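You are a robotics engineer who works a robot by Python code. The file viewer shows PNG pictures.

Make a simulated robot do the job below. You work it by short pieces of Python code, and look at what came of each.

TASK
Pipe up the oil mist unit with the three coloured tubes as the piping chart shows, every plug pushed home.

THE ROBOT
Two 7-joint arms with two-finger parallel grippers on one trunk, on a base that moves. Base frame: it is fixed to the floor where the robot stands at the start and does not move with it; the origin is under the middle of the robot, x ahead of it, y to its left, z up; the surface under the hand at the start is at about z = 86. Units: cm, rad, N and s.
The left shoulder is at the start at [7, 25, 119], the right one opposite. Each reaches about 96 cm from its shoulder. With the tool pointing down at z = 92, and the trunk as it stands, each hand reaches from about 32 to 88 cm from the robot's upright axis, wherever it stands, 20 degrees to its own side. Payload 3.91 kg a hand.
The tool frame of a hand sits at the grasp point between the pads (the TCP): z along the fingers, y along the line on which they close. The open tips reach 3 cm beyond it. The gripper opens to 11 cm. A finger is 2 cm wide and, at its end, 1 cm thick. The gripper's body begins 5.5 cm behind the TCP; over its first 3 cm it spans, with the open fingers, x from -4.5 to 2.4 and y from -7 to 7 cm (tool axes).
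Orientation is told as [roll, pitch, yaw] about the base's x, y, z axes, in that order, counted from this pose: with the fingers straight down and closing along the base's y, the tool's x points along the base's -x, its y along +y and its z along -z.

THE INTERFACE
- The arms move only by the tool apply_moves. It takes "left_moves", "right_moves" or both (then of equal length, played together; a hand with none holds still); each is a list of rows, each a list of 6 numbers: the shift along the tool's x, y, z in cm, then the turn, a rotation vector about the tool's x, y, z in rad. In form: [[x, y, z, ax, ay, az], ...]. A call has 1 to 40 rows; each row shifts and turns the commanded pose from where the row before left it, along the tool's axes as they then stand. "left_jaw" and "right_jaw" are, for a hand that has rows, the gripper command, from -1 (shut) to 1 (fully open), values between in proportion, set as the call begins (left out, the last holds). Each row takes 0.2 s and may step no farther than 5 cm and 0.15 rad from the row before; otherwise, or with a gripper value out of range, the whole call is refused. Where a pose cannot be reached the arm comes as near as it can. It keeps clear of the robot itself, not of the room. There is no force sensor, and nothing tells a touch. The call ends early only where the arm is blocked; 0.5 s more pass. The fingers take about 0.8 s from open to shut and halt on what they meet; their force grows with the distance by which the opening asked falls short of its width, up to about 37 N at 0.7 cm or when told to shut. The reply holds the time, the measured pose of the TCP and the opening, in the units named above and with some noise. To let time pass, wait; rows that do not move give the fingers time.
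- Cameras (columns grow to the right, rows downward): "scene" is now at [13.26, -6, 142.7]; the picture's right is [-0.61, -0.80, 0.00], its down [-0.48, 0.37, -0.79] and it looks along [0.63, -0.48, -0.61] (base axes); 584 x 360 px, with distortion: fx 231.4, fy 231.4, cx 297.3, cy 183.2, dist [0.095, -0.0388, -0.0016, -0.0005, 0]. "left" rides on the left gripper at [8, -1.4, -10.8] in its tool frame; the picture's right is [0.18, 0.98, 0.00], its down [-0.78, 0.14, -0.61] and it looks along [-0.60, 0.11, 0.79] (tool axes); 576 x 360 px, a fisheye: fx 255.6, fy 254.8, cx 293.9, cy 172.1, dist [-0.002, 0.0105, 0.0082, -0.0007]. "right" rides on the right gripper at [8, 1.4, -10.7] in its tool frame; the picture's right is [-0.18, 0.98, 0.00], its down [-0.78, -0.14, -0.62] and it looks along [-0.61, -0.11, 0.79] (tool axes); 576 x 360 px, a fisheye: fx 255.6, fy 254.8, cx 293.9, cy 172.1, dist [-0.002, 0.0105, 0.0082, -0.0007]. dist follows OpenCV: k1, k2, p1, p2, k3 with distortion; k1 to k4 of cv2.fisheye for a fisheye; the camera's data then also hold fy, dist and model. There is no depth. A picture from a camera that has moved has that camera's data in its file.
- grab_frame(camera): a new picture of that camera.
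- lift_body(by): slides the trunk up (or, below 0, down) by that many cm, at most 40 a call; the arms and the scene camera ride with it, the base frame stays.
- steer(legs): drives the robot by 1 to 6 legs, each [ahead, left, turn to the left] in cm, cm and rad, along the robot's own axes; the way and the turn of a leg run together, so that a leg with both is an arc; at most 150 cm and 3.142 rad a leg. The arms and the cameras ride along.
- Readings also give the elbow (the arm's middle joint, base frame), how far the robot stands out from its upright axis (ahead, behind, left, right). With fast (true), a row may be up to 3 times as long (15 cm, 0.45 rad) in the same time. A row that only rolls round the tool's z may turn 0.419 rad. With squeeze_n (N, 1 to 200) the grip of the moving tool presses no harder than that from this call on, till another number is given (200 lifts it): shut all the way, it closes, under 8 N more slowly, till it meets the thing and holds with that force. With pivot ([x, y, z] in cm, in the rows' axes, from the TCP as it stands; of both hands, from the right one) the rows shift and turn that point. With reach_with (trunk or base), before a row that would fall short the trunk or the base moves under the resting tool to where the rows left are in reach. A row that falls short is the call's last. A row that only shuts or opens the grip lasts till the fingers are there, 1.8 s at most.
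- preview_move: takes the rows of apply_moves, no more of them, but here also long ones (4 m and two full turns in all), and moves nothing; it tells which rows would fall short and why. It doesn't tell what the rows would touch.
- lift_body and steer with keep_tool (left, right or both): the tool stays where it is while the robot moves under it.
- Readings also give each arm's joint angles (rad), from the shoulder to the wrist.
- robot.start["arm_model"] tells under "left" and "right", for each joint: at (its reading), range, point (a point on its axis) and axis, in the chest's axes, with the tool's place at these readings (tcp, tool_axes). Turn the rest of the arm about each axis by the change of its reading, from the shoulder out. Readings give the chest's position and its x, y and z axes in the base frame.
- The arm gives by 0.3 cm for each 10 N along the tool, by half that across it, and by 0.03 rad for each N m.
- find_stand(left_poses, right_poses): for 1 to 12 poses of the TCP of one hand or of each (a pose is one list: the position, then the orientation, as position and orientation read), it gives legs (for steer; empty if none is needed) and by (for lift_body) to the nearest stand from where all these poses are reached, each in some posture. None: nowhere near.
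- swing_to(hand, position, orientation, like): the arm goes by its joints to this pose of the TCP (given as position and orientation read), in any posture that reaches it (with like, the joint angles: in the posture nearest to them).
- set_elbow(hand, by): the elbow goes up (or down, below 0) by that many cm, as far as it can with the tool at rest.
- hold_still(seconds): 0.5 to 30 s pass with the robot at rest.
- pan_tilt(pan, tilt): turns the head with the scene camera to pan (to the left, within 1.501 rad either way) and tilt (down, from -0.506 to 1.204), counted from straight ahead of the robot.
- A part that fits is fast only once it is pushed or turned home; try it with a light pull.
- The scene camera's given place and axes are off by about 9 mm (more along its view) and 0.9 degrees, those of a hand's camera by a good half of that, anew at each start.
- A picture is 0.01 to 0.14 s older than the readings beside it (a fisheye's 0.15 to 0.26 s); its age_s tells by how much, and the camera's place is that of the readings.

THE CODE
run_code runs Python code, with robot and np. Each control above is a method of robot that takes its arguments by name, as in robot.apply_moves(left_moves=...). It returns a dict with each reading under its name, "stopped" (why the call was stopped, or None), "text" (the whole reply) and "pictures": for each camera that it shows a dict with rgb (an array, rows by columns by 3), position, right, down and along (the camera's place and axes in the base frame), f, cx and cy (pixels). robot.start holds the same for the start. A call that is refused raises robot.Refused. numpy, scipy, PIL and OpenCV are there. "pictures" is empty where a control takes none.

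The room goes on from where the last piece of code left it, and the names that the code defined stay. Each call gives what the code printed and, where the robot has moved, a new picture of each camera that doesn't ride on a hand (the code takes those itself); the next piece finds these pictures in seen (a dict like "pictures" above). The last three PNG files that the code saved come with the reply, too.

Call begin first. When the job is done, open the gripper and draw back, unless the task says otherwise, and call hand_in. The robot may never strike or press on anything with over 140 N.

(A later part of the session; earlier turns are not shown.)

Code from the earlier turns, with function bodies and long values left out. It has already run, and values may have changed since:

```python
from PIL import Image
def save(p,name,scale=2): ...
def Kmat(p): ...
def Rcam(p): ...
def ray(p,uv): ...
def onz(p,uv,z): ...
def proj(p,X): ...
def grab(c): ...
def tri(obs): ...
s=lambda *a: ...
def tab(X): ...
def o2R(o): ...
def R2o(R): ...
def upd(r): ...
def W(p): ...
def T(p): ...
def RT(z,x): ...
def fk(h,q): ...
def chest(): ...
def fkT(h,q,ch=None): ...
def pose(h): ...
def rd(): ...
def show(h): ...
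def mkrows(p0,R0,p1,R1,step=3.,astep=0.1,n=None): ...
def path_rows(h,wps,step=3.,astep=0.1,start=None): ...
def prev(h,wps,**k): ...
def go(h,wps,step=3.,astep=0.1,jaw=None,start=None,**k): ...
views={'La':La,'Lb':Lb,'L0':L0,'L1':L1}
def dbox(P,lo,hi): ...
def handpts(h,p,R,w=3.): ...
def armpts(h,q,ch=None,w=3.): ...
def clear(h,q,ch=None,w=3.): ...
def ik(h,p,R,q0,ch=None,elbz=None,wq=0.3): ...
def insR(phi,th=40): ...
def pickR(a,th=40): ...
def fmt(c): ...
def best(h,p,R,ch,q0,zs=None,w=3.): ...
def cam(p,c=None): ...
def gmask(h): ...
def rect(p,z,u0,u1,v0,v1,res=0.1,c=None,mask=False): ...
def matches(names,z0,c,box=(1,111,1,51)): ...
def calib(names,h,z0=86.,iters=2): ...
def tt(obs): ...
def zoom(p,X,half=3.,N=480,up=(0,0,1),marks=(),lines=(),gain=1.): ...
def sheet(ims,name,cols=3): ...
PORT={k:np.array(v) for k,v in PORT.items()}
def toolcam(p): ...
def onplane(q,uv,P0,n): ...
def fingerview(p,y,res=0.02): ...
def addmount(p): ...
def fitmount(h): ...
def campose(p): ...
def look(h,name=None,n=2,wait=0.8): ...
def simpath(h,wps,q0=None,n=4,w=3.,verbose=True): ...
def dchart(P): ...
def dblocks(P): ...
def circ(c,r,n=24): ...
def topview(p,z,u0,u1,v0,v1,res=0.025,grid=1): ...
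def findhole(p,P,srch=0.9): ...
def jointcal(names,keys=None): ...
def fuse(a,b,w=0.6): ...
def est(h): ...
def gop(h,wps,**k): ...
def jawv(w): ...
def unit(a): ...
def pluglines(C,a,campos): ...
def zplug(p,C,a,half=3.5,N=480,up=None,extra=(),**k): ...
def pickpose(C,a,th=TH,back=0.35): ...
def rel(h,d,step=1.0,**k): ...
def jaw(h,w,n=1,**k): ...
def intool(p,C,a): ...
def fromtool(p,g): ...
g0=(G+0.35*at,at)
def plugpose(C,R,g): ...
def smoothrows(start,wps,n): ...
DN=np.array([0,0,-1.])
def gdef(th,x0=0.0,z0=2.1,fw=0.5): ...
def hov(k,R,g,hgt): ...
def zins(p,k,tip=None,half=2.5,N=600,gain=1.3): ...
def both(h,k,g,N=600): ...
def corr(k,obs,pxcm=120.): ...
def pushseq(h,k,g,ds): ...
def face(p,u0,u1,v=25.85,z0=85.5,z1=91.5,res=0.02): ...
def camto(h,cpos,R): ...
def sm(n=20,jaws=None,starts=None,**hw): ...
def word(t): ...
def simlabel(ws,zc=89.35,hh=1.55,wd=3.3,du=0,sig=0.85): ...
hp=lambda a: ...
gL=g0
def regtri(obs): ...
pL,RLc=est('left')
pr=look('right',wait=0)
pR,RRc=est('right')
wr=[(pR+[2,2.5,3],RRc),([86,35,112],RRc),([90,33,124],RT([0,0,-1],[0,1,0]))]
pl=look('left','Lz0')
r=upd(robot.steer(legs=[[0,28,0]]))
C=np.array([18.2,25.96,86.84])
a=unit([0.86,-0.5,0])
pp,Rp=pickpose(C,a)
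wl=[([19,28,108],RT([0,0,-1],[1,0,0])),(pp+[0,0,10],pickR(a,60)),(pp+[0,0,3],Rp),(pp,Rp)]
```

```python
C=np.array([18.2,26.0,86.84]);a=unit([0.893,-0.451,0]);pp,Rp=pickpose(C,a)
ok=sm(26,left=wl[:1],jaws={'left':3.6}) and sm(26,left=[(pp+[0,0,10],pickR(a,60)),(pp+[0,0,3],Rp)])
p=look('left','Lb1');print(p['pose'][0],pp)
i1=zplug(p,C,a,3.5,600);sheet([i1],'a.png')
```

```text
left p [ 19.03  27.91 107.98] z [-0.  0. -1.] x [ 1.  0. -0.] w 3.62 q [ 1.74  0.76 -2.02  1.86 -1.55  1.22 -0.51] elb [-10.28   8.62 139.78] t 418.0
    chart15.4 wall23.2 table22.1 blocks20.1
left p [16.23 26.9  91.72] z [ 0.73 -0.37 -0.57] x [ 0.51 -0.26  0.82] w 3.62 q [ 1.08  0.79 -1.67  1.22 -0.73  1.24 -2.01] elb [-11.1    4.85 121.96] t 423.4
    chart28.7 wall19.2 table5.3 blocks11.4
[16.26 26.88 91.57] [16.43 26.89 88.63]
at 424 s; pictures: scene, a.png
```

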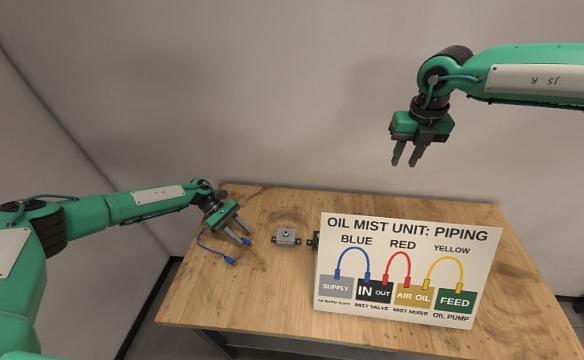

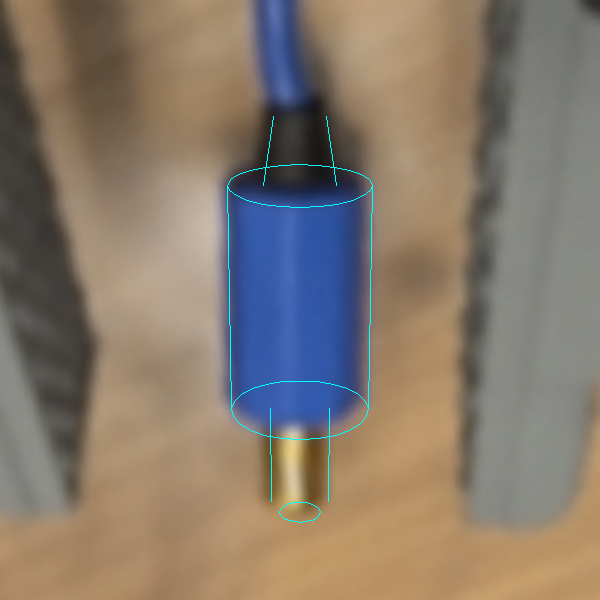

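```python
q_,uv=i1.back(294,293);C=onz(q_,uv,86.84)[0];print(C)
pp,Rp=pickpose(C,a)
go('left',[(pp+[0,0,0.6],Rp)],start=fuse(p['pose'],p['pose_rd']),step=0.6);p1=look('left')
dz=pp[2]-fuse(p1['pose'],p1['pose_rd'])[0][2];print(dz)
rel('left',[0,0,float(np.clip((dz-0.6)/2,-0.7,-0.45))],step=0.3);pb=look('left')
jaw('left',0);p=look('left')
rel('left',[0,0,4],step=1.0);p2=look('left')
print(intool(pb,C,a),g0)
sheet([zplug(q,*fromtool(q,g0),3,480) for q in(pb,p,p2)],'a.png')
gL=g0
wl=[([16,27,106],RT([0,0,-1],[1,-0.3,0])),([17,29,118],RT([0,0,-1],[0.4,1,0])),([20,32,128.5],insR(-55,35))]
simpath('left',wl);prev('left',wl)
```

```text
[18.09 25.98 86.84]
left p [16.48 26.89 89.32] z [ 0.73 -0.37 -0.57] x [ 0.51 -0.26  0.82] w 3.62 q [ 1.04  0.75 -1.67  1.15 -0.73  1.25 -2.05] elb [ -9.7    5.21 120.69] t 425.7
-0.6373960270967274
left p [16.34 26.96 88.6 ] z [ 0.73 -0.38 -0.57] x [ 0.51 -0.26  0.82] w 3.62 q [ 1.03  0.74 -1.67  1.13 -0.73  1.26 -2.06] elb [ -9.33   5.2  120.13] t 427.3
width 1.53
left p [16.44 26.89 92.49] z [ 0.73 -0.38 -0.57] x [ 0.51 -0.26  0.82] w 1.53 q [ 1.09  0.81 -1.66  1.25 -0.74  1.26 -1.98] elb [-11.57   4.79 121.96] t 431.0
(array([-0.43,  0.23,  2.56]), array([ 0.57, -0.01,  0.82])) (array([-0.33,  0.  ,  2.65]), array([0.57, 0.  , 0.82]))
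 sim [ 16.  27. 106.] [ 1.7   0.83 -2.01  1.87 -1.59  1.21 -0.84] chart16.5 wall23.1 table19.9 blocks19.4 -err-0.0
 sim [ 17.  29. 118.] [ 1.88  0.81 -1.94  1.84 -1.4   1.38  0.59] chart22.4 wall18.2 table31.9 blocks29.0 -err-0.0
 sim [ 20.   32.  128.5] [ 1.92  0.75 -1.89  1.46 -0.7   1.51  1.58] chart28.7 wall14.6 table42.2 blocks38.6 -err-0.0
 worst chart16.5 wall14.6 table9.6 blocks12.7 -err-0.0
14 every row is in reach
at 432 s; pictures: scene, a.png
```

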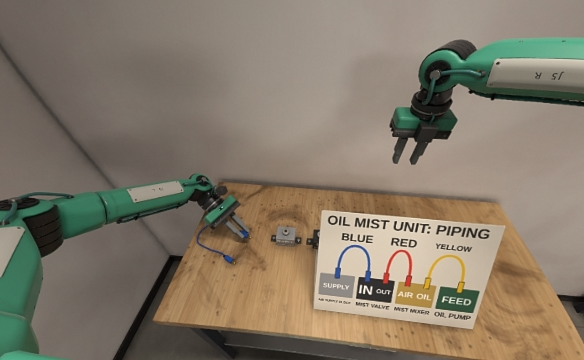

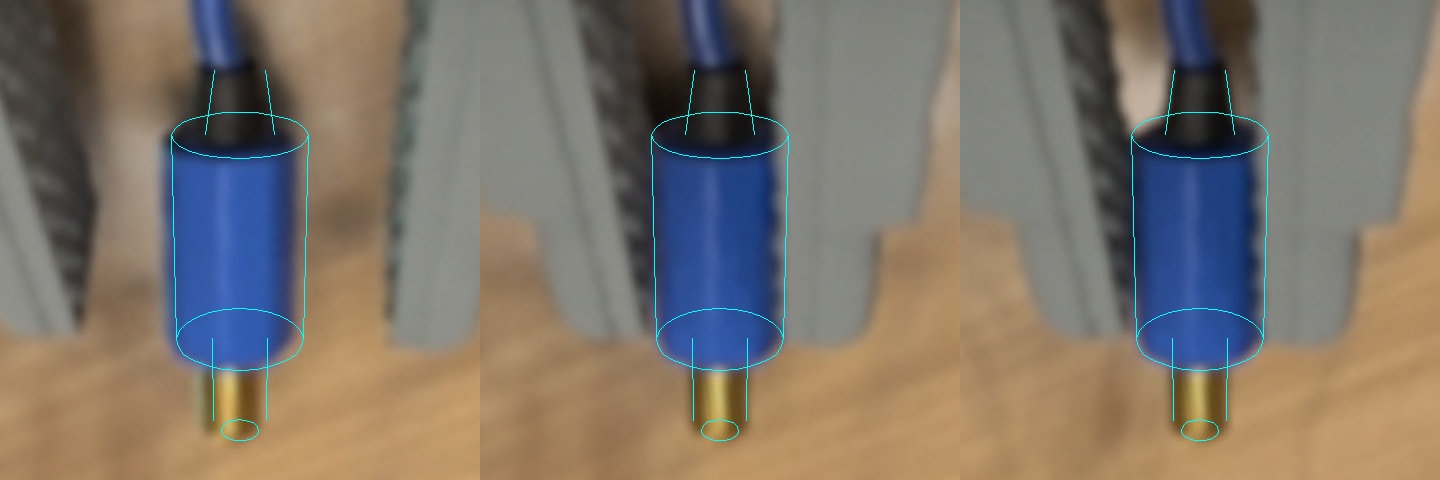

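```python
wl=[([17,26,106],RT([0,0,-1],[1,-0.4,0])),([20,25,127],RT([0,0,-1],[1,-0.2,0]))]
wl2=[([21,29,128.5],RT([0,0,-1],[0,1,0])),([24,33,128.5],insR(-60,35))]
simpath('left',wl+wl2)
ok=sm(40,left=wl);s0=grab('scene')
ok=ok and sm(40,left=wl2)
upd(robot.hold_still(seconds=3));s1=grab('scene');pl=look('left',wait=0);pr=look('right',wait=0)
iA=zoom(s1,[28,31,112],24,600);iB=zoom(pr,[30,31,100],12,600)
sheet([zoom(s0,[18,25,108],24,600),iA,zplug(pl,*fromtool(pl,gL),4,600),iB],'a.png',2)
```

```text
sim [ 17.  26. 106.] [ 1.69  0.82 -2.01  1.9  -1.61  1.21 -0.89] chart15.5 wall24.0 table19.9 blocks18.7 -err-0.0
 sim [ 20.  25. 127.] [ 2.01  0.8  -1.83  1.92 -1.27  1.52 -0.7 ] chart26.2 wall25.3 table40.9 blocks37.3 -err-0.0
 sim [ 21.   29.  128.5] [ 2.12  0.69 -1.99  1.78 -1.18  1.45  0.97] chart25.3 wall18.1 table42.4 blocks38.2 -err-0.0
 sim [ 24.   33.  128.5] [ 1.98  0.67 -1.98  1.46 -0.63  1.38  1.65] chart26.5 wall14.4 table42.2 blocks38.1 -err-0.0
 worst chart15.5 wall14.4 table9.6 blocks12.5 -err-0.0
left p [ 19.99  25.05 127.2 ] z [ 0.01 -0.01 -1.  ] x [ 0.98 -0.2   0.01] w 1.53 q [ 1.98  0.82 -1.78  1.93 -1.28  1.55 -0.69] elb [-12.05   5.26 146.23] t 439.8
    chart26.4 wall25.7 table41.3 blocks37.7
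NOT MOVED: needs 44 rows
at 443 s; pictures: scene, a.png
```

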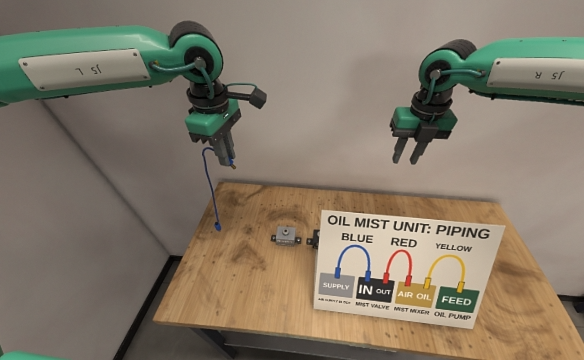

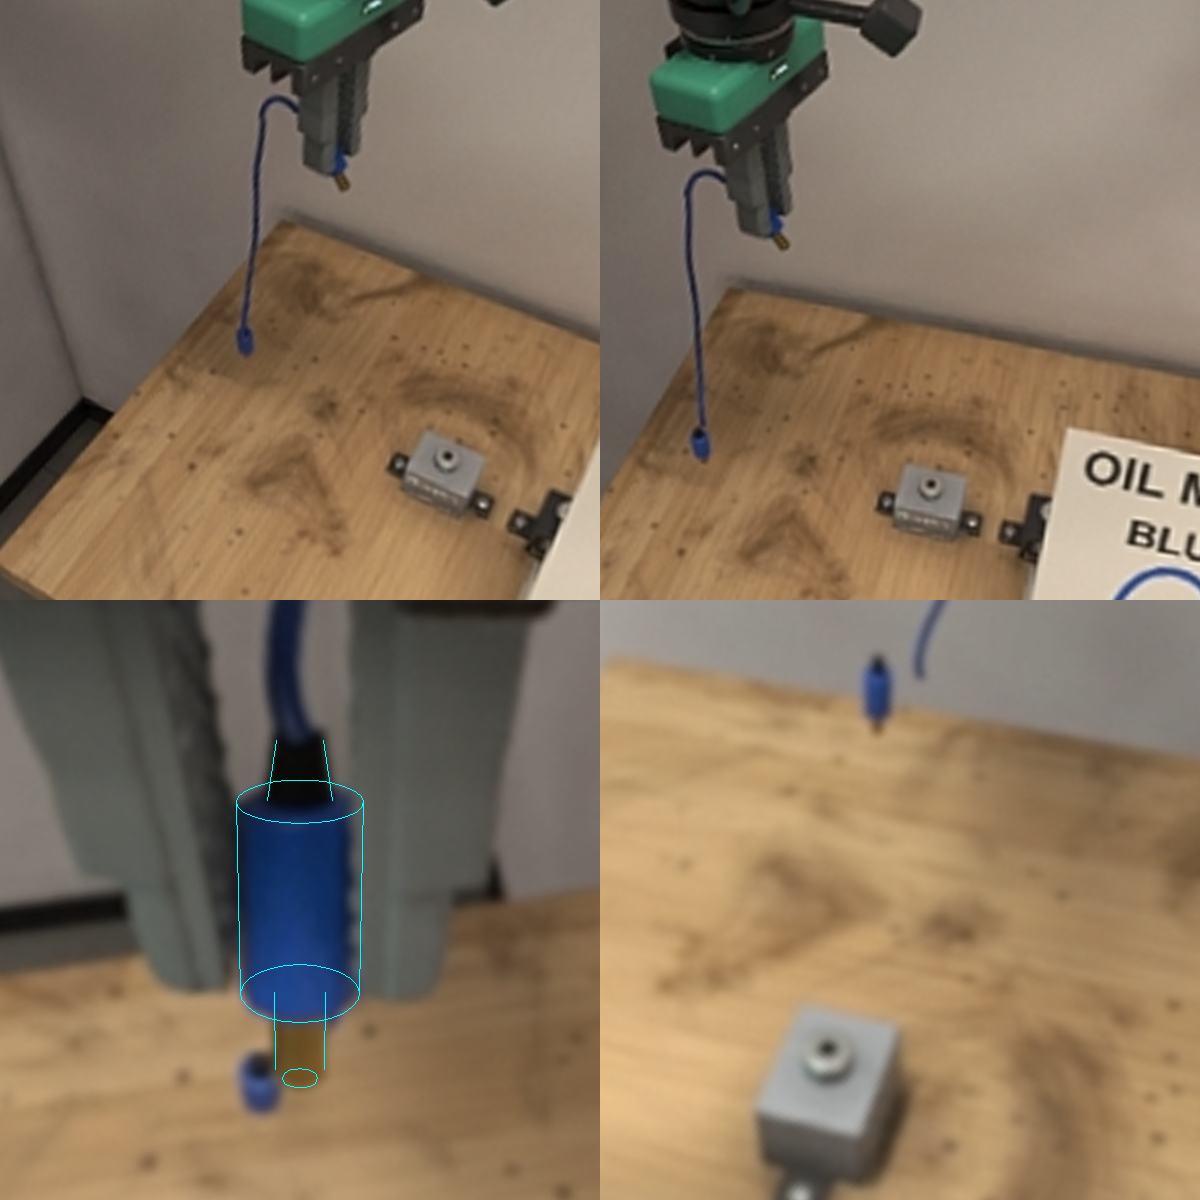

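```python
X,e=tri([iA.back(100,445),iB.back(277,93)]);print(X,e)
ims=[]
for i in range(3):
    upd(robot.hold_still(seconds=0.7));pr=look('right',wait=0,n=1);pl=look('left',wait=0,n=1);s1=grab('scene')
    ims+=[zoom(q,X+[0,0,2],6,400) for q in(pr,pl,s1)]
sheet(ims,'a.png',3)
```

```text
[10.77 23.93 95.43] [0.01 0.01]
at 449 s; pictures: scene, a.png
```

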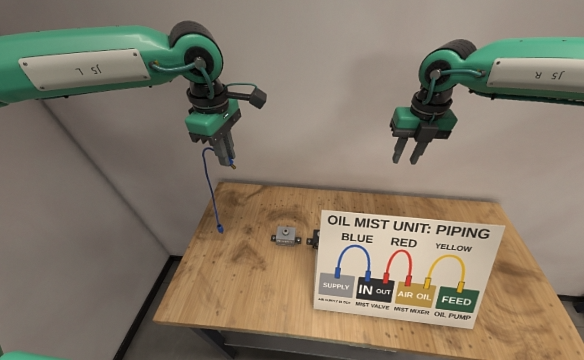

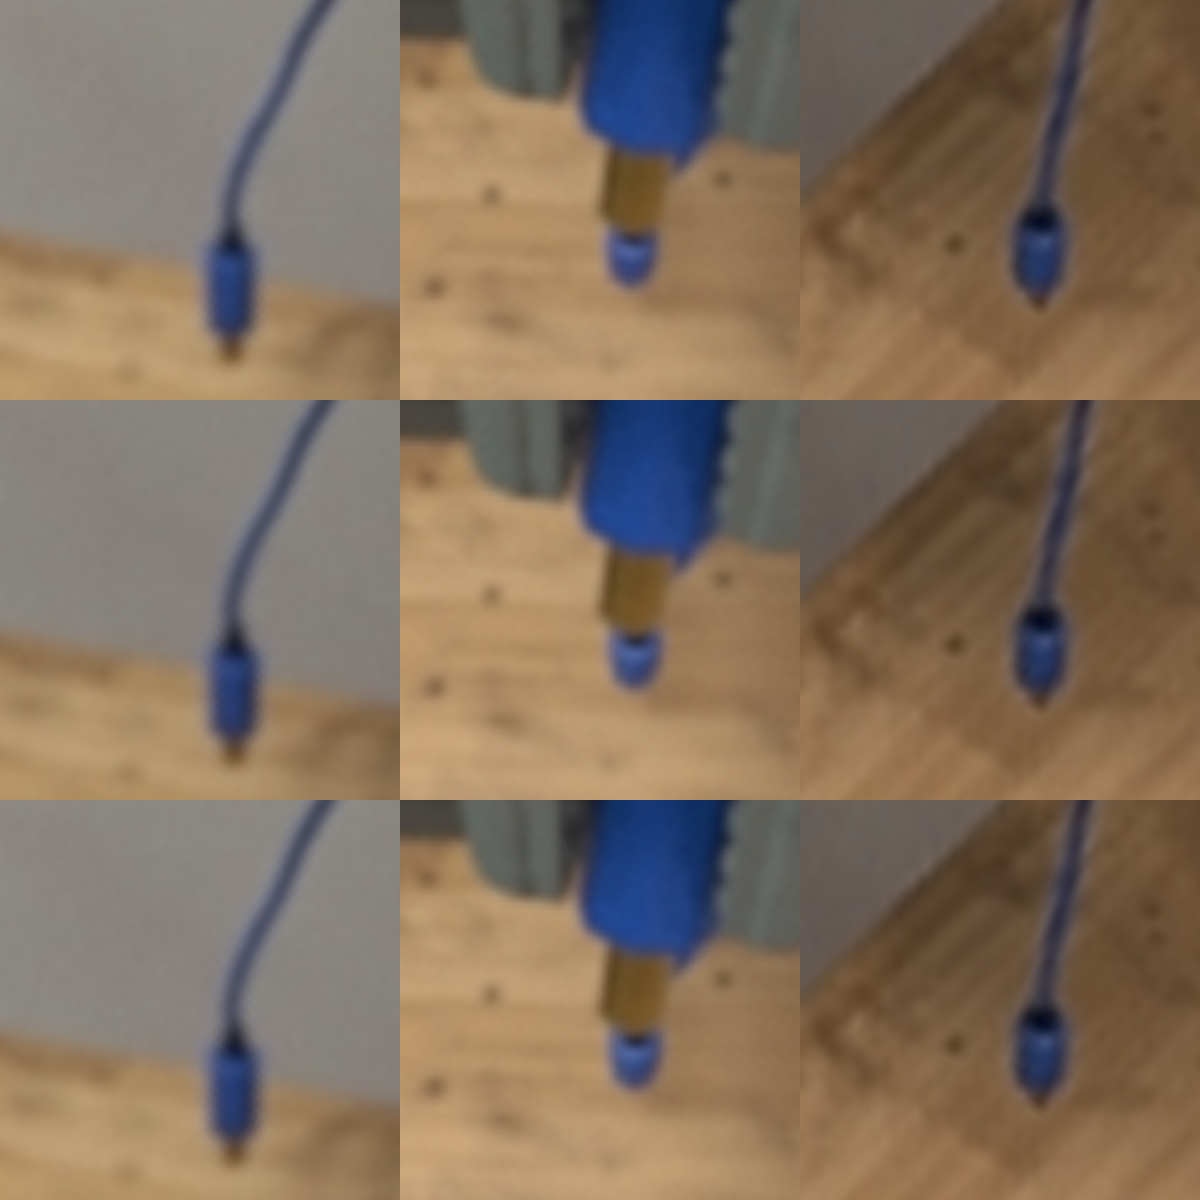

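```python
ok=sm(34,left=[([21,30,130],RT([0,0,-1],[0,1,0]))]) and sm(30,left=[([25,34,129],insR(-60,35))])
wr=[([56,34,112],insR(40,35))]
simpath('right',wr);sm(20,right=wr,jaws={'right':11})
upd(robot.hold_still(seconds=5));s1=grab('scene');pl=look('left',wait=0);pr=look('right',wait=0)
iA=zoom(s1,[30,31,112],24,600);iB=zoom(pr,[33,31,100],10,600)
sheet([iA,iB],'a.png',2);save(pr,'b.png',2)
```

```text
left p [ 20.96  30.03 130.  ] z [-0.  0. -1.] x [0. 1. 0.] w 1.53 q [ 2.1   0.69 -1.94  1.75 -1.19  1.49  0.96] elb [ -8.49   6.57 150.98] t 455.8
    chart27.1 wall17.6 table44.0 blocks39.9
left p [ 24.92  33.97 129.  ] z [ 0.49 -0.28 -0.82] x [-0.71  0.41 -0.57] w 1.53 q [ 1.95  0.66 -1.93  1.44 -0.65  1.4   1.69] elb [ -7.16   9.49 147.12] t 462.3
    chart26.4 wall13.9 table42.9 blocks38.6
 sim [ 56.  34. 112.] [ 1.73  0.52 -2.08  1.3  -0.69  1.37  1.22] chart9.0 wall10.5 table25.7 blocks21.2 -err-0.0
 worst chart9.0 wall10.5 table25.7 blocks21.2 -err-0.0
right p [ 56.05  33.99 111.86] z [-0.37 -0.44 -0.82] x [ 0.53  0.63 -0.57] w 10.97 q [ 1.73  0.53 -2.06  1.32 -0.72  1.36  1.25] elb [ 84.76  14.29 139.93] t 467.4
    chart6.2 wall10.8 table25.9 blocks21.3
at 473 s; pictures: scene, a.png, b.png
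```

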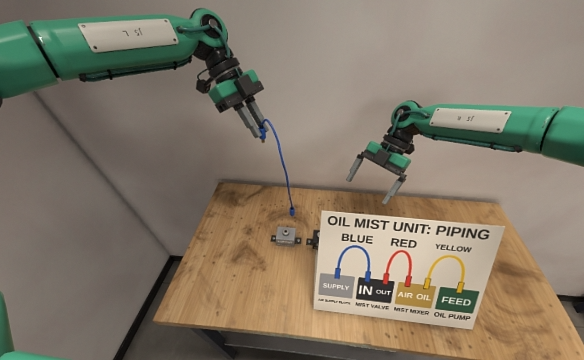

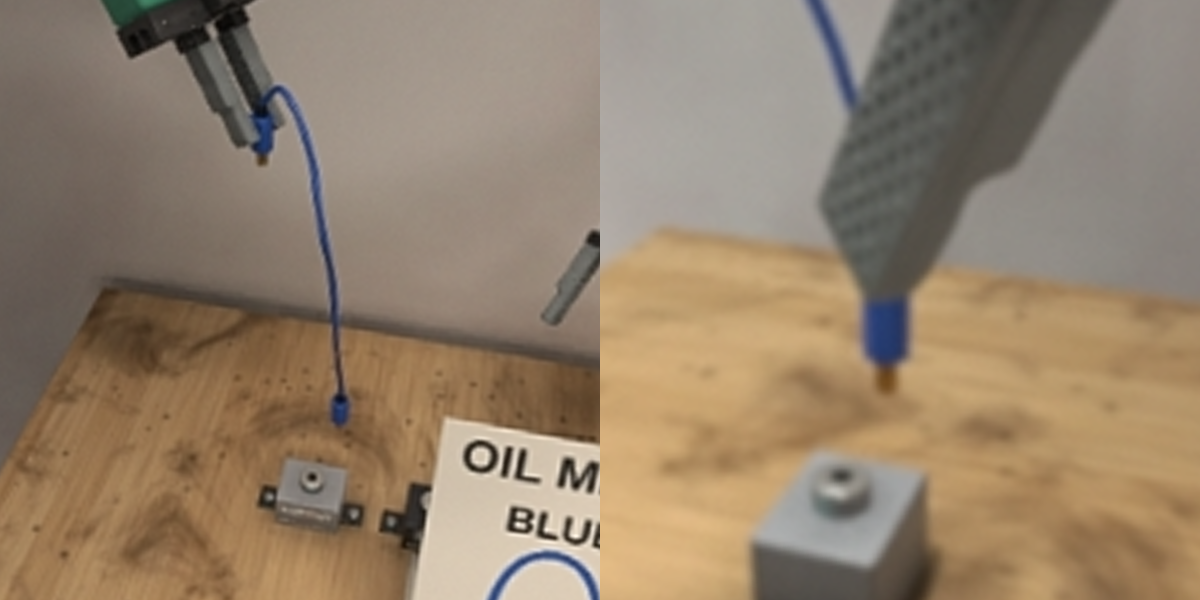

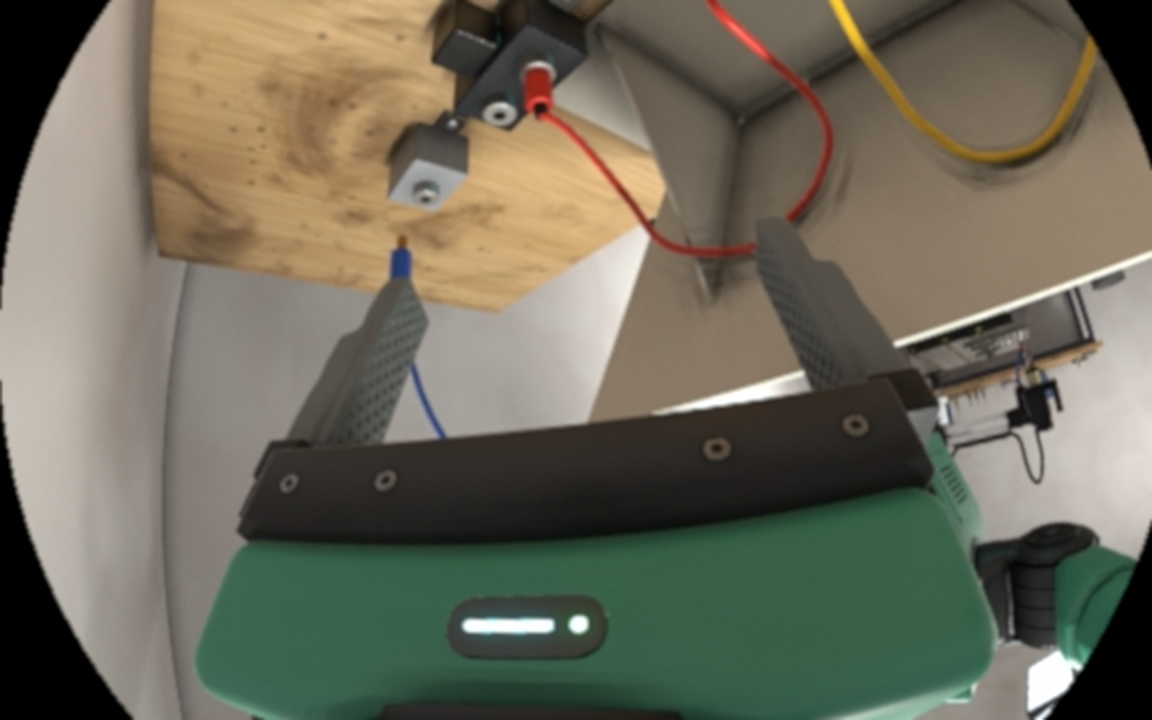

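```python
X,e=tri([iA.back(340,410),iB.back(286,321)]);print(X,e)
gR=(np.array([-0.25,0,2.55]),g0[1].copy())
RR=insR(35,35);bR=unit([RR[0,0],RR[1,0],0]);yR=RR[:,1]
pg=plugpose(X,RR,gR)
w1=(pg+bR*5.5+yR*4.5+[0,0,1.5],RR);w2=(pg+bR*4.5-yR*4+[0,0,1],RR)
simpath('right',[([48,35,106],RR),w1,w2,(pg,RR)],w=11)
```

```text
[33.71 30.62 99.37] [0.17 0.17]
 sim [ 48.  35. 106.] [ 1.6   0.32 -2.04  1.14 -0.72  1.35  1.18] chart8.4 wall8.9 table19.7 blocks15.4 -err-0.0
 sim [ 41.51  33.91 102.82] [ 1.54  0.19 -2.04  1.07 -0.72  1.28  1.23] chart7.5 wall10.0 table16.5 blocks11.9 -err-0.0
 sim [ 33.98  37.96 102.32] [ 1.45 -0.07 -2.01  0.64 -0.69  1.43  1.15] chart9.3 wall5.9 table16.0 blocks11.6 -err-0.0
 sim [ 34.67  31.98 101.32] [ 1.51  0.07 -2.03  1.03 -0.72  1.23  1.29] chart6.7 wall11.9 table15.0 blocks10.5 -err-0.0
 worst chart6.7 wall5.9 table15.0 blocks10.5 -err-0.0
at 473 s; pictures: none, as the robot has not moved
```

```python
ok=sm(16,right=[([48,35,106],RR),w1]);p1=look('right')
ok=ok and sm(12,right=[w2]);p2=look('right')
i1=zplug(p1,X-[0,0,1.5],DN,6,700,gain=1.3);i2=zplug(p2,X-[0,0,1.5],DN,6,700,gain=1.3)
i1=zoom(p1,X-[0,0,2],6.5,700,gain=1.2);i2=zoom(p2,X-[0,0,2],6.5,700,gain=1.2);sheet([i1,i2],'a.png')
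```

```text
right p [ 41.45  33.86 102.82] z [-0.33 -0.47 -0.82] x [ 0.47  0.67 -0.57] w 10.97 q [ 1.54  0.2  -2.03  1.09 -0.73  1.27  1.24] elb [ 72.2   18.72 133.84] t 479.7
    chart7.0 wall10.5 table16.9 blocks12.3
right p [ 33.89  37.88 102.37] z [-0.33 -0.47 -0.82] x [ 0.47  0.67 -0.57] w 10.97 q [ 1.45 -0.06 -1.99  0.67 -0.71  1.42  1.17] elb [ 61.69  18.39 130.64] t 483.2
    chart9.7 wall6.4 table16.4 blocks12.0
at 484 s; pictures: scene, a.png
```

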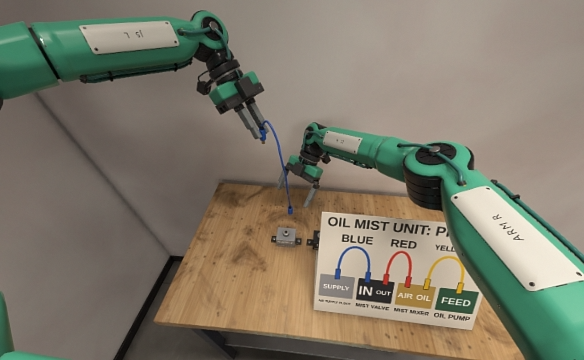

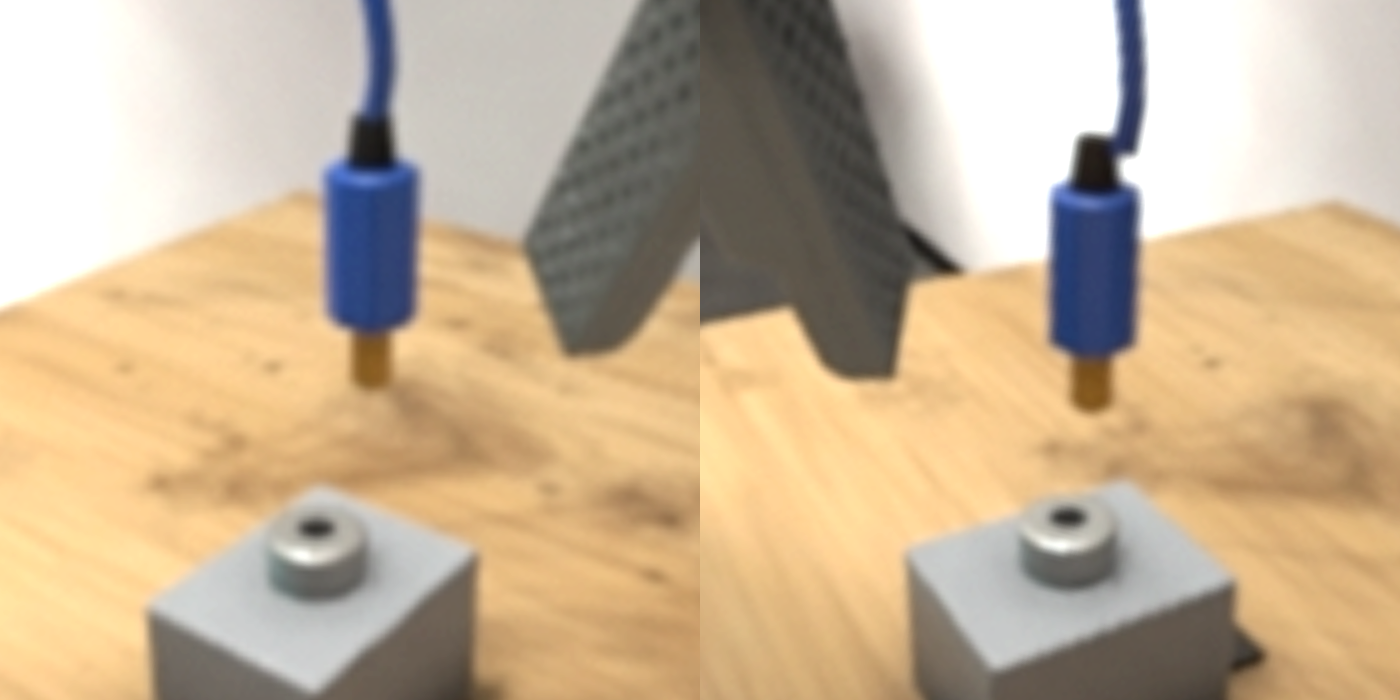

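```python
ims=[]
for i in range(4):
    upd(robot.hold_still(seconds=0.5+0.8*(i==0)*3));p2=look('right',wait=0,n=1);ims.append(zoom(p2,X-[0,0,2],6.5,350,gain=1.2))
s1=grab('scene');pl=look('left',wait=0)
sheet(ims,'a.png',4);sheet([zoom(s1,[33,31,112],18,600),zoom(pl,[35,31,112],14,600)],'b.png')
```

```text
at 491 s; pictures: scene, a.png, b.png
```

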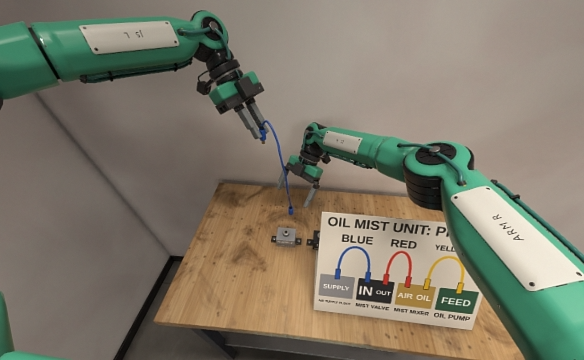

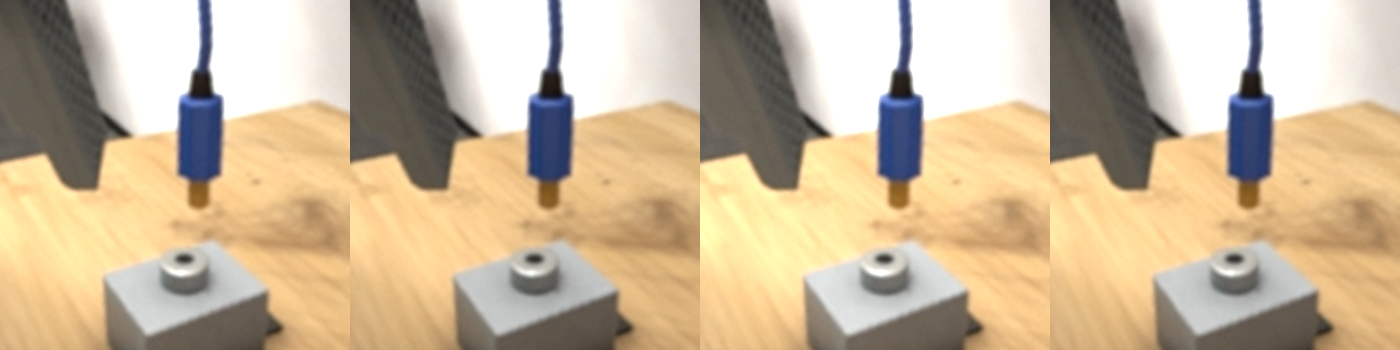

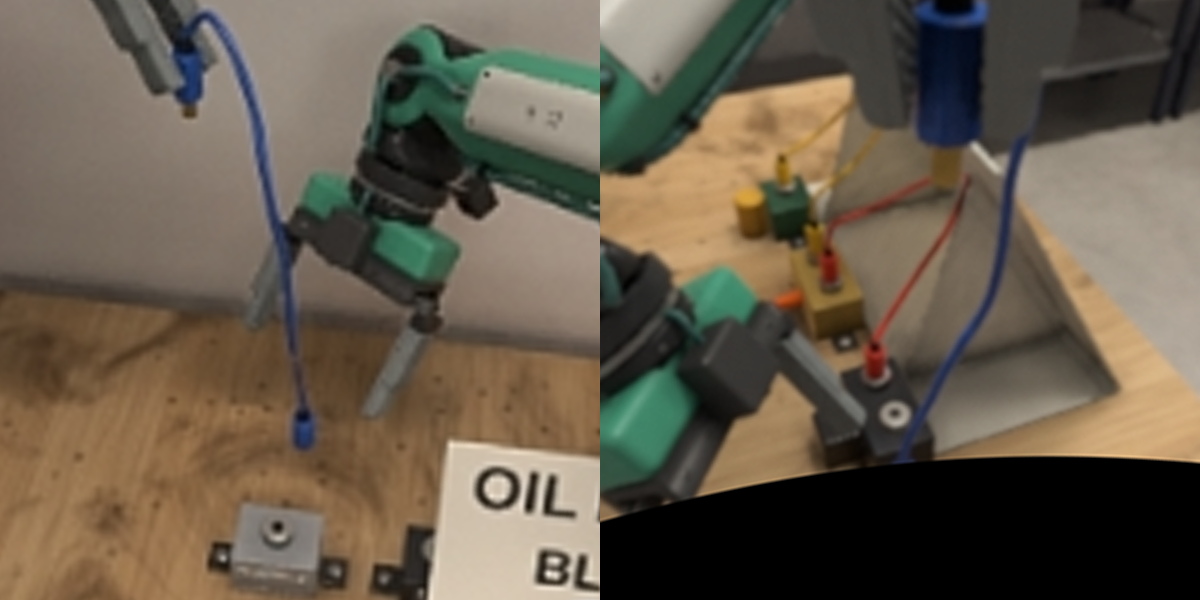

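```python
p2=look('right')
sm(20,right=[w1]);upd(robot.hold_still(seconds=5));p1=look('right')
i1=zoom(p1,X-[0,0,2],6.5,700,gain=1.2);i2=zoom(p2,X-[0,0,2],6.5,700,gain=1.2);sheet([i1,i2],'a.png')
```

```text
right p [ 41.47  33.87 102.89] z [-0.33 -0.47 -0.82] x [ 0.47  0.67 -0.57] w 10.97 q [ 1.53  0.21 -2.01  1.1  -0.75  1.28  1.24] elb [ 72.41  18.54 133.7 ] t 495.7
    chart7.0 wall10.5 table16.9 blocks12.3
at 501 s; pictures: scene, a.png
```

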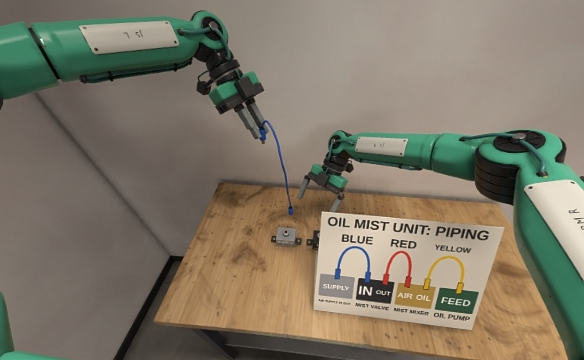

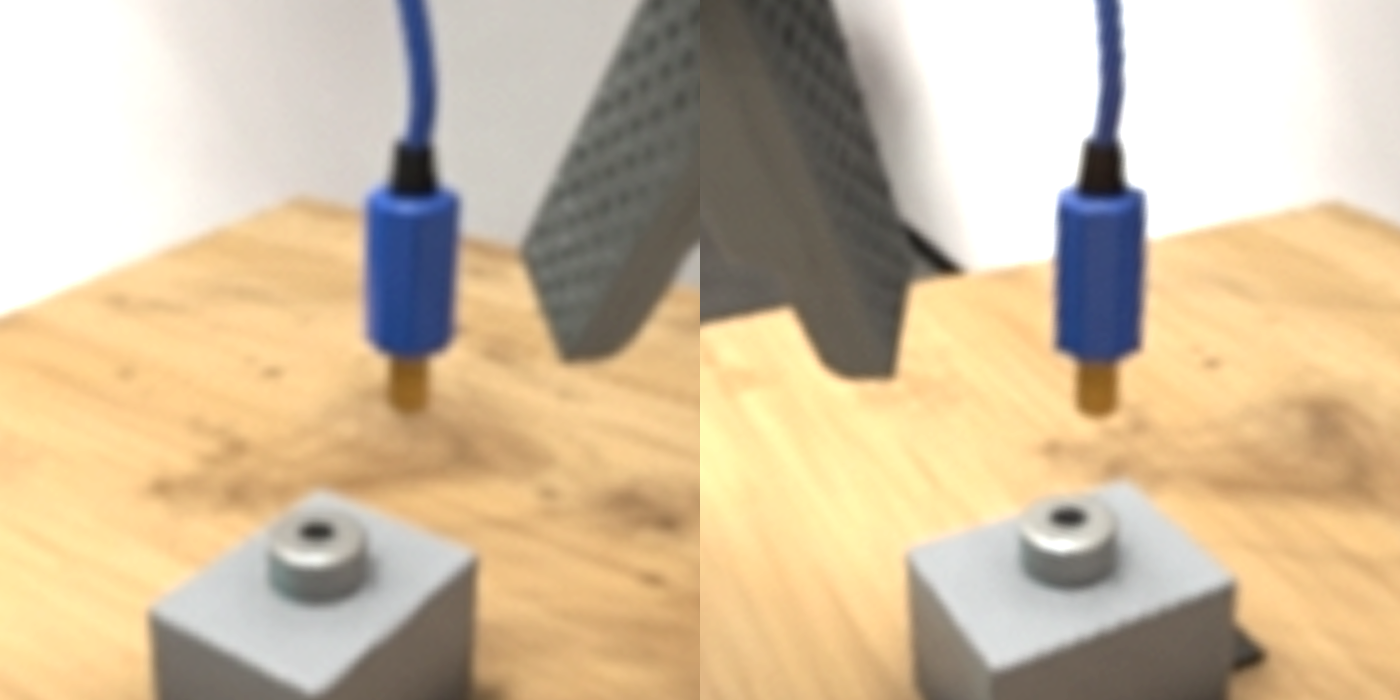

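```python
X,e=regtri([(i1,(411,272),'SUP',(316,531)),(i2,(400,276),'SUP',(367,516))]);print(X,e)
pg=plugpose(X,RR,gR)
sm(14,right=[(pg+bR*4,RR)]);jaw('right',4.5);p1=look('right',wait=2)
sm(12,right=[(pg,RR)]);p2=look('right',wait=2)
sheet([zplug(p1,X,DN,4,600,gain=1.2),zplug(p2,*fromtool(p2,gR),4,600,gain=1.2)],'a.png')
```

```text
shift [ 0.   -0.13  0.13]
shift [-0.01 -0.02  0.03]
[33.16 31.44 99.09] [0.01 0.01]
right p [ 36.25  35.99 101.01] z [-0.33 -0.47 -0.82] x [ 0.47  0.67 -0.57] w 10.97 q [ 1.46  0.05 -1.99  0.85 -0.74  1.33  1.21] elb [ 66.26  18.92 130.85] t 504.3
    chart9.4 wall8.4 table15.2 blocks10.6
width 4.47
right p [ 34.21  32.6  101.02] z [-0.33 -0.47 -0.82] x [ 0.47  0.67 -0.57] w 4.47 q [ 1.5   0.05 -2.03  0.99 -0.72  1.24  1.28] elb [ 66.27  18.86 132.05] t 509.7
    chart7.3 wall11.4 table15.1 blocks10.7
at 512 s; pictures: scene, a.png
```

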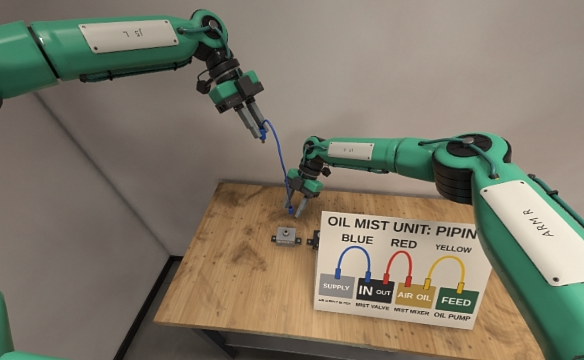

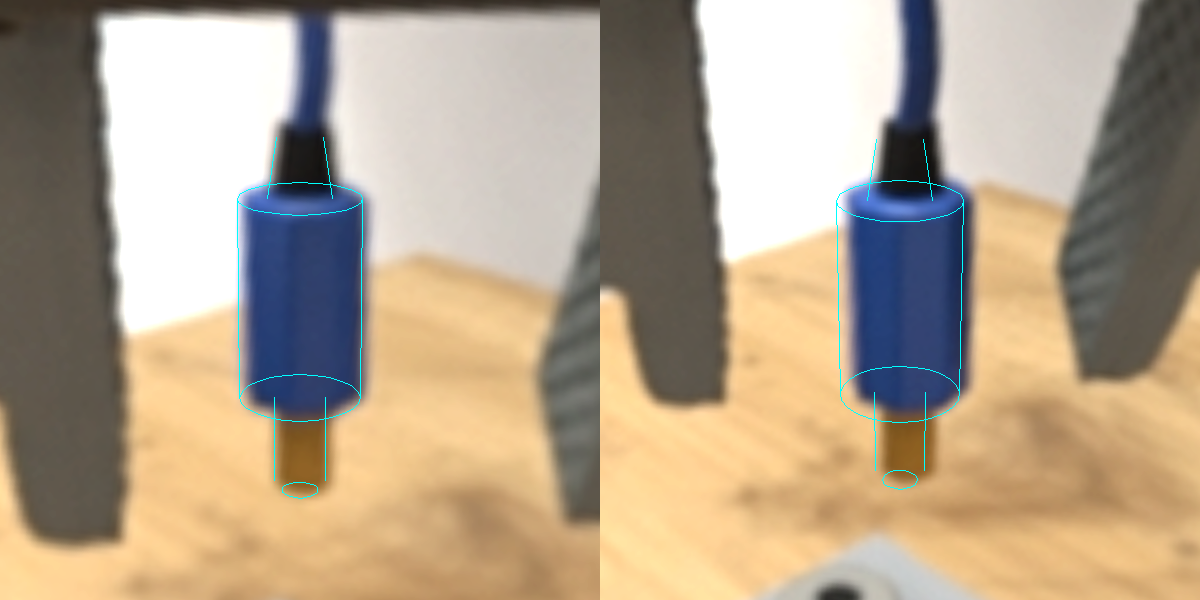

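```python
rel('right',[0,0,0.1]);jaw('right',2.2);jaw('right',0);p2=look('right')
RL=insR(-35,35);RR=insR(15,35)
wl=[(plugpose([26,32,118],insR(-50,35),gL),insR(-50,35)),(plugpose([28,31,104],RL,gL),RL)]
wr=[(plugpose([37,31.5,99.5],insR(28,35),gR),insR(28,35)),(plugpose([43,30,99.5],RR,gR),RR)]
simpath('left',wl);simpath('right',wr)
sm(30,left=wl,right=wr)
pl=look('left');pr=look('right',wait=0);s1=grab('scene')
iA=zplug(pl,*fromtool(pr,gR),4,480,gain=1.2);iB=zplug(pr,*fromtool(pr,gR),4,480,gain=1.2)
sheet([iA,iB,zoom(s1,[36,28,103],12,480)],'a.png');save(pl,'b.png',2)
```

```text
right p [ 34.24  32.72 101.08] z [-0.33 -0.47 -0.82] x [ 0.47  0.67 -0.57] w 4.47 q [ 1.5   0.05 -2.03  0.99 -0.72  1.24  1.28] elb [ 66.27  18.86 132.05] t 512.2
width 2.17
width 1.54
 sim [ 24.63  33.15 119.98] [ 1.81  0.63 -1.96  1.42 -0.72  1.38  1.47] chart21.5 wall12.7 table33.7 blocks29.6 -err-0.0
 sim [ 26.97  32.46 105.98] [ 1.59  0.49 -2.    1.29 -0.82  1.36  1.18] chart16.7 wall11.4 table19.7 blocks15.4 -err-0.0
 worst chart16.7 wall11.4 table19.7 blocks15.4 -err-0.0
 sim [ 37.78  32.97 101.45] [ 1.5   0.09 -2.04  0.98 -0.74  1.34  1.15] chart7.7 wall10.2 table15.2 blocks10.7 -err-0.0
 sim [ 43.43  31.61 101.45] [ 1.52  0.16 -2.06  1.07 -0.8   1.43  0.96] chart7.7 wall10.7 table15.2 blocks10.6 -err-0.0
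 worst chart7.2 wall10.2 table15.1 blocks10.6 -err-0.0
left p [ 27.08  32.56 106.01] z [ 0.34 -0.47 -0.82] x [-0.47  0.67 -0.57] w 1.57 q [ 1.59  0.51 -1.98  1.31 -0.84  1.35  1.2 ] elb [ -1.71  14.55 135.78] t 520.4
    chart16.5 wall11.9 table20.0 blocks15.6
right p [ 43.56  31.49 101.43] z [-0.15 -0.55 -0.82] x [ 0.21  0.79 -0.57] w 1.54 q [ 1.53  0.17 -2.05  1.1  -0.82  1.42  0.98] elb [ 71.09  18.84 133.39] t 520.4
    chart7.0 wall11.3 table15.6 blocks11.0
at 521 s; pictures: scene, a.png, b.png
```

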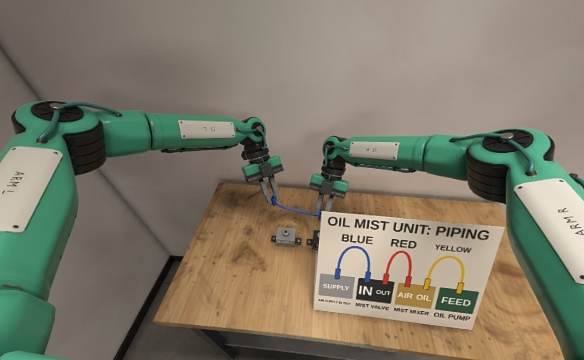

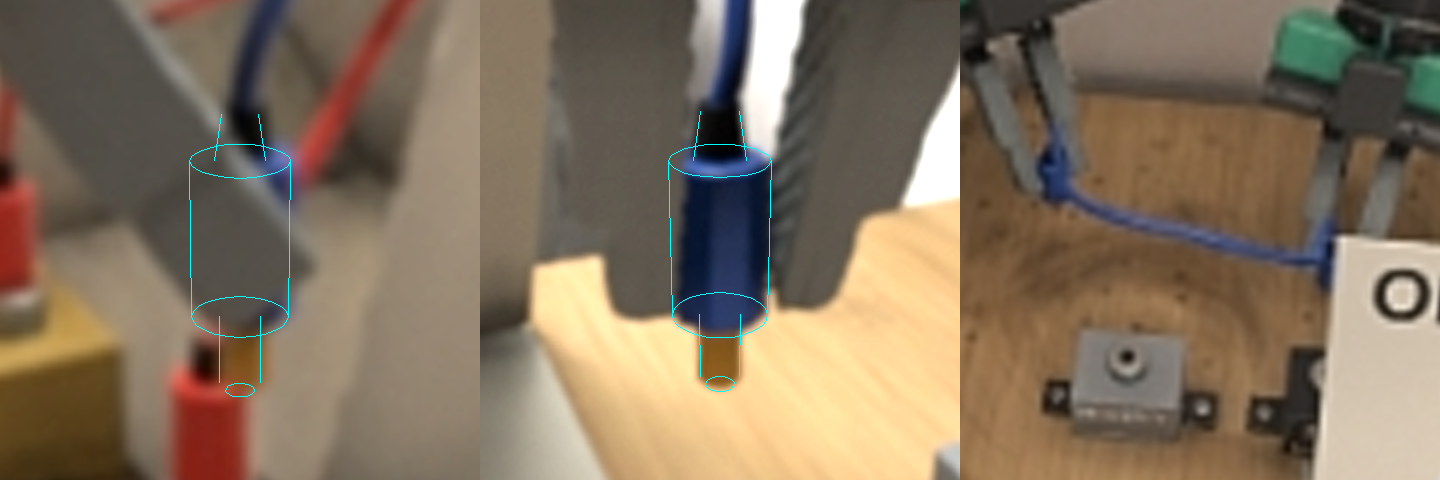

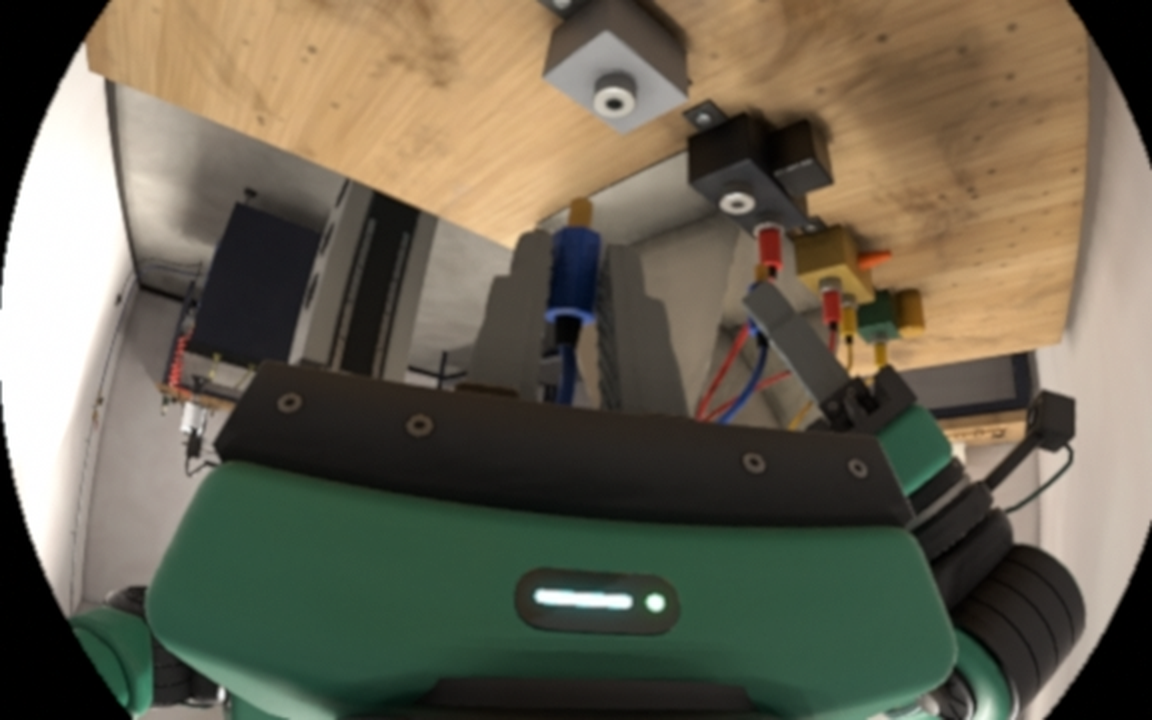

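```python
wl=[hov('SUP',RL,gL,2.5)];wr=[hov('IN',RR,gR,3.0),hov('IN',RR,gR,0.8)]
simpath('left',wl);simpath('right',wr)
sm(18,left=wl,right=wr)
pl,pr,ims=both('right','IN',gR)
sheet(ims,'a.png',2);sheet([Image.fromarray(q['rgb']).resize((720,450)) for q in(pl,pr)],'b.png',2)
```

```text
sim [30.92 29.62 98.94] [ 1.48  0.43 -2.01  1.3  -0.87  1.23  1.22] chart13.3 wall14.3 table12.7 blocks8.1 -err-0.0
 worst chart13.3 wall12.5 table12.7 blocks8.1 -err-0.0
 sim [44.15 29.85 99.41] [ 1.5   0.2  -2.07  1.13 -0.83  1.38  0.97] chart6.7 wall12.4 table13.1 blocks8.5 -err-0.0
 sim [44.15 29.85 97.21] [ 1.47  0.18 -2.08  1.09 -0.84  1.37  0.95] chart6.1 wall12.4 table10.9 blocks6.3 -err-0.0
 worst chart6.1 wall11.6 table10.9 blocks6.3 -err-0.0
left p [30.85 29.56 98.88] z [ 0.33 -0.47 -0.82] x [-0.47  0.67 -0.57] w 1.57 q [ 1.48  0.43 -2.02  1.32 -0.87  1.22  1.22] elb [  0.67  15.58 132.03] t 525.1
    chart13.1 wall14.6 table12.8 blocks8.2
right p [43.99 29.83 97.19] z [-0.16 -0.55 -0.82] x [ 0.21  0.79 -0.57] w 1.54 q [ 1.46  0.19 -2.07  1.11 -0.85  1.35  0.96] elb [ 71.65  18.63 131.02] t 525.1
    chart6.0 wall12.8 table11.1 blocks6.5
tip-port [-0.12  0.04  0.75] [-0.01  0.   -1.  ]
at 526 s; pictures: scene, a.png, b.png
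```

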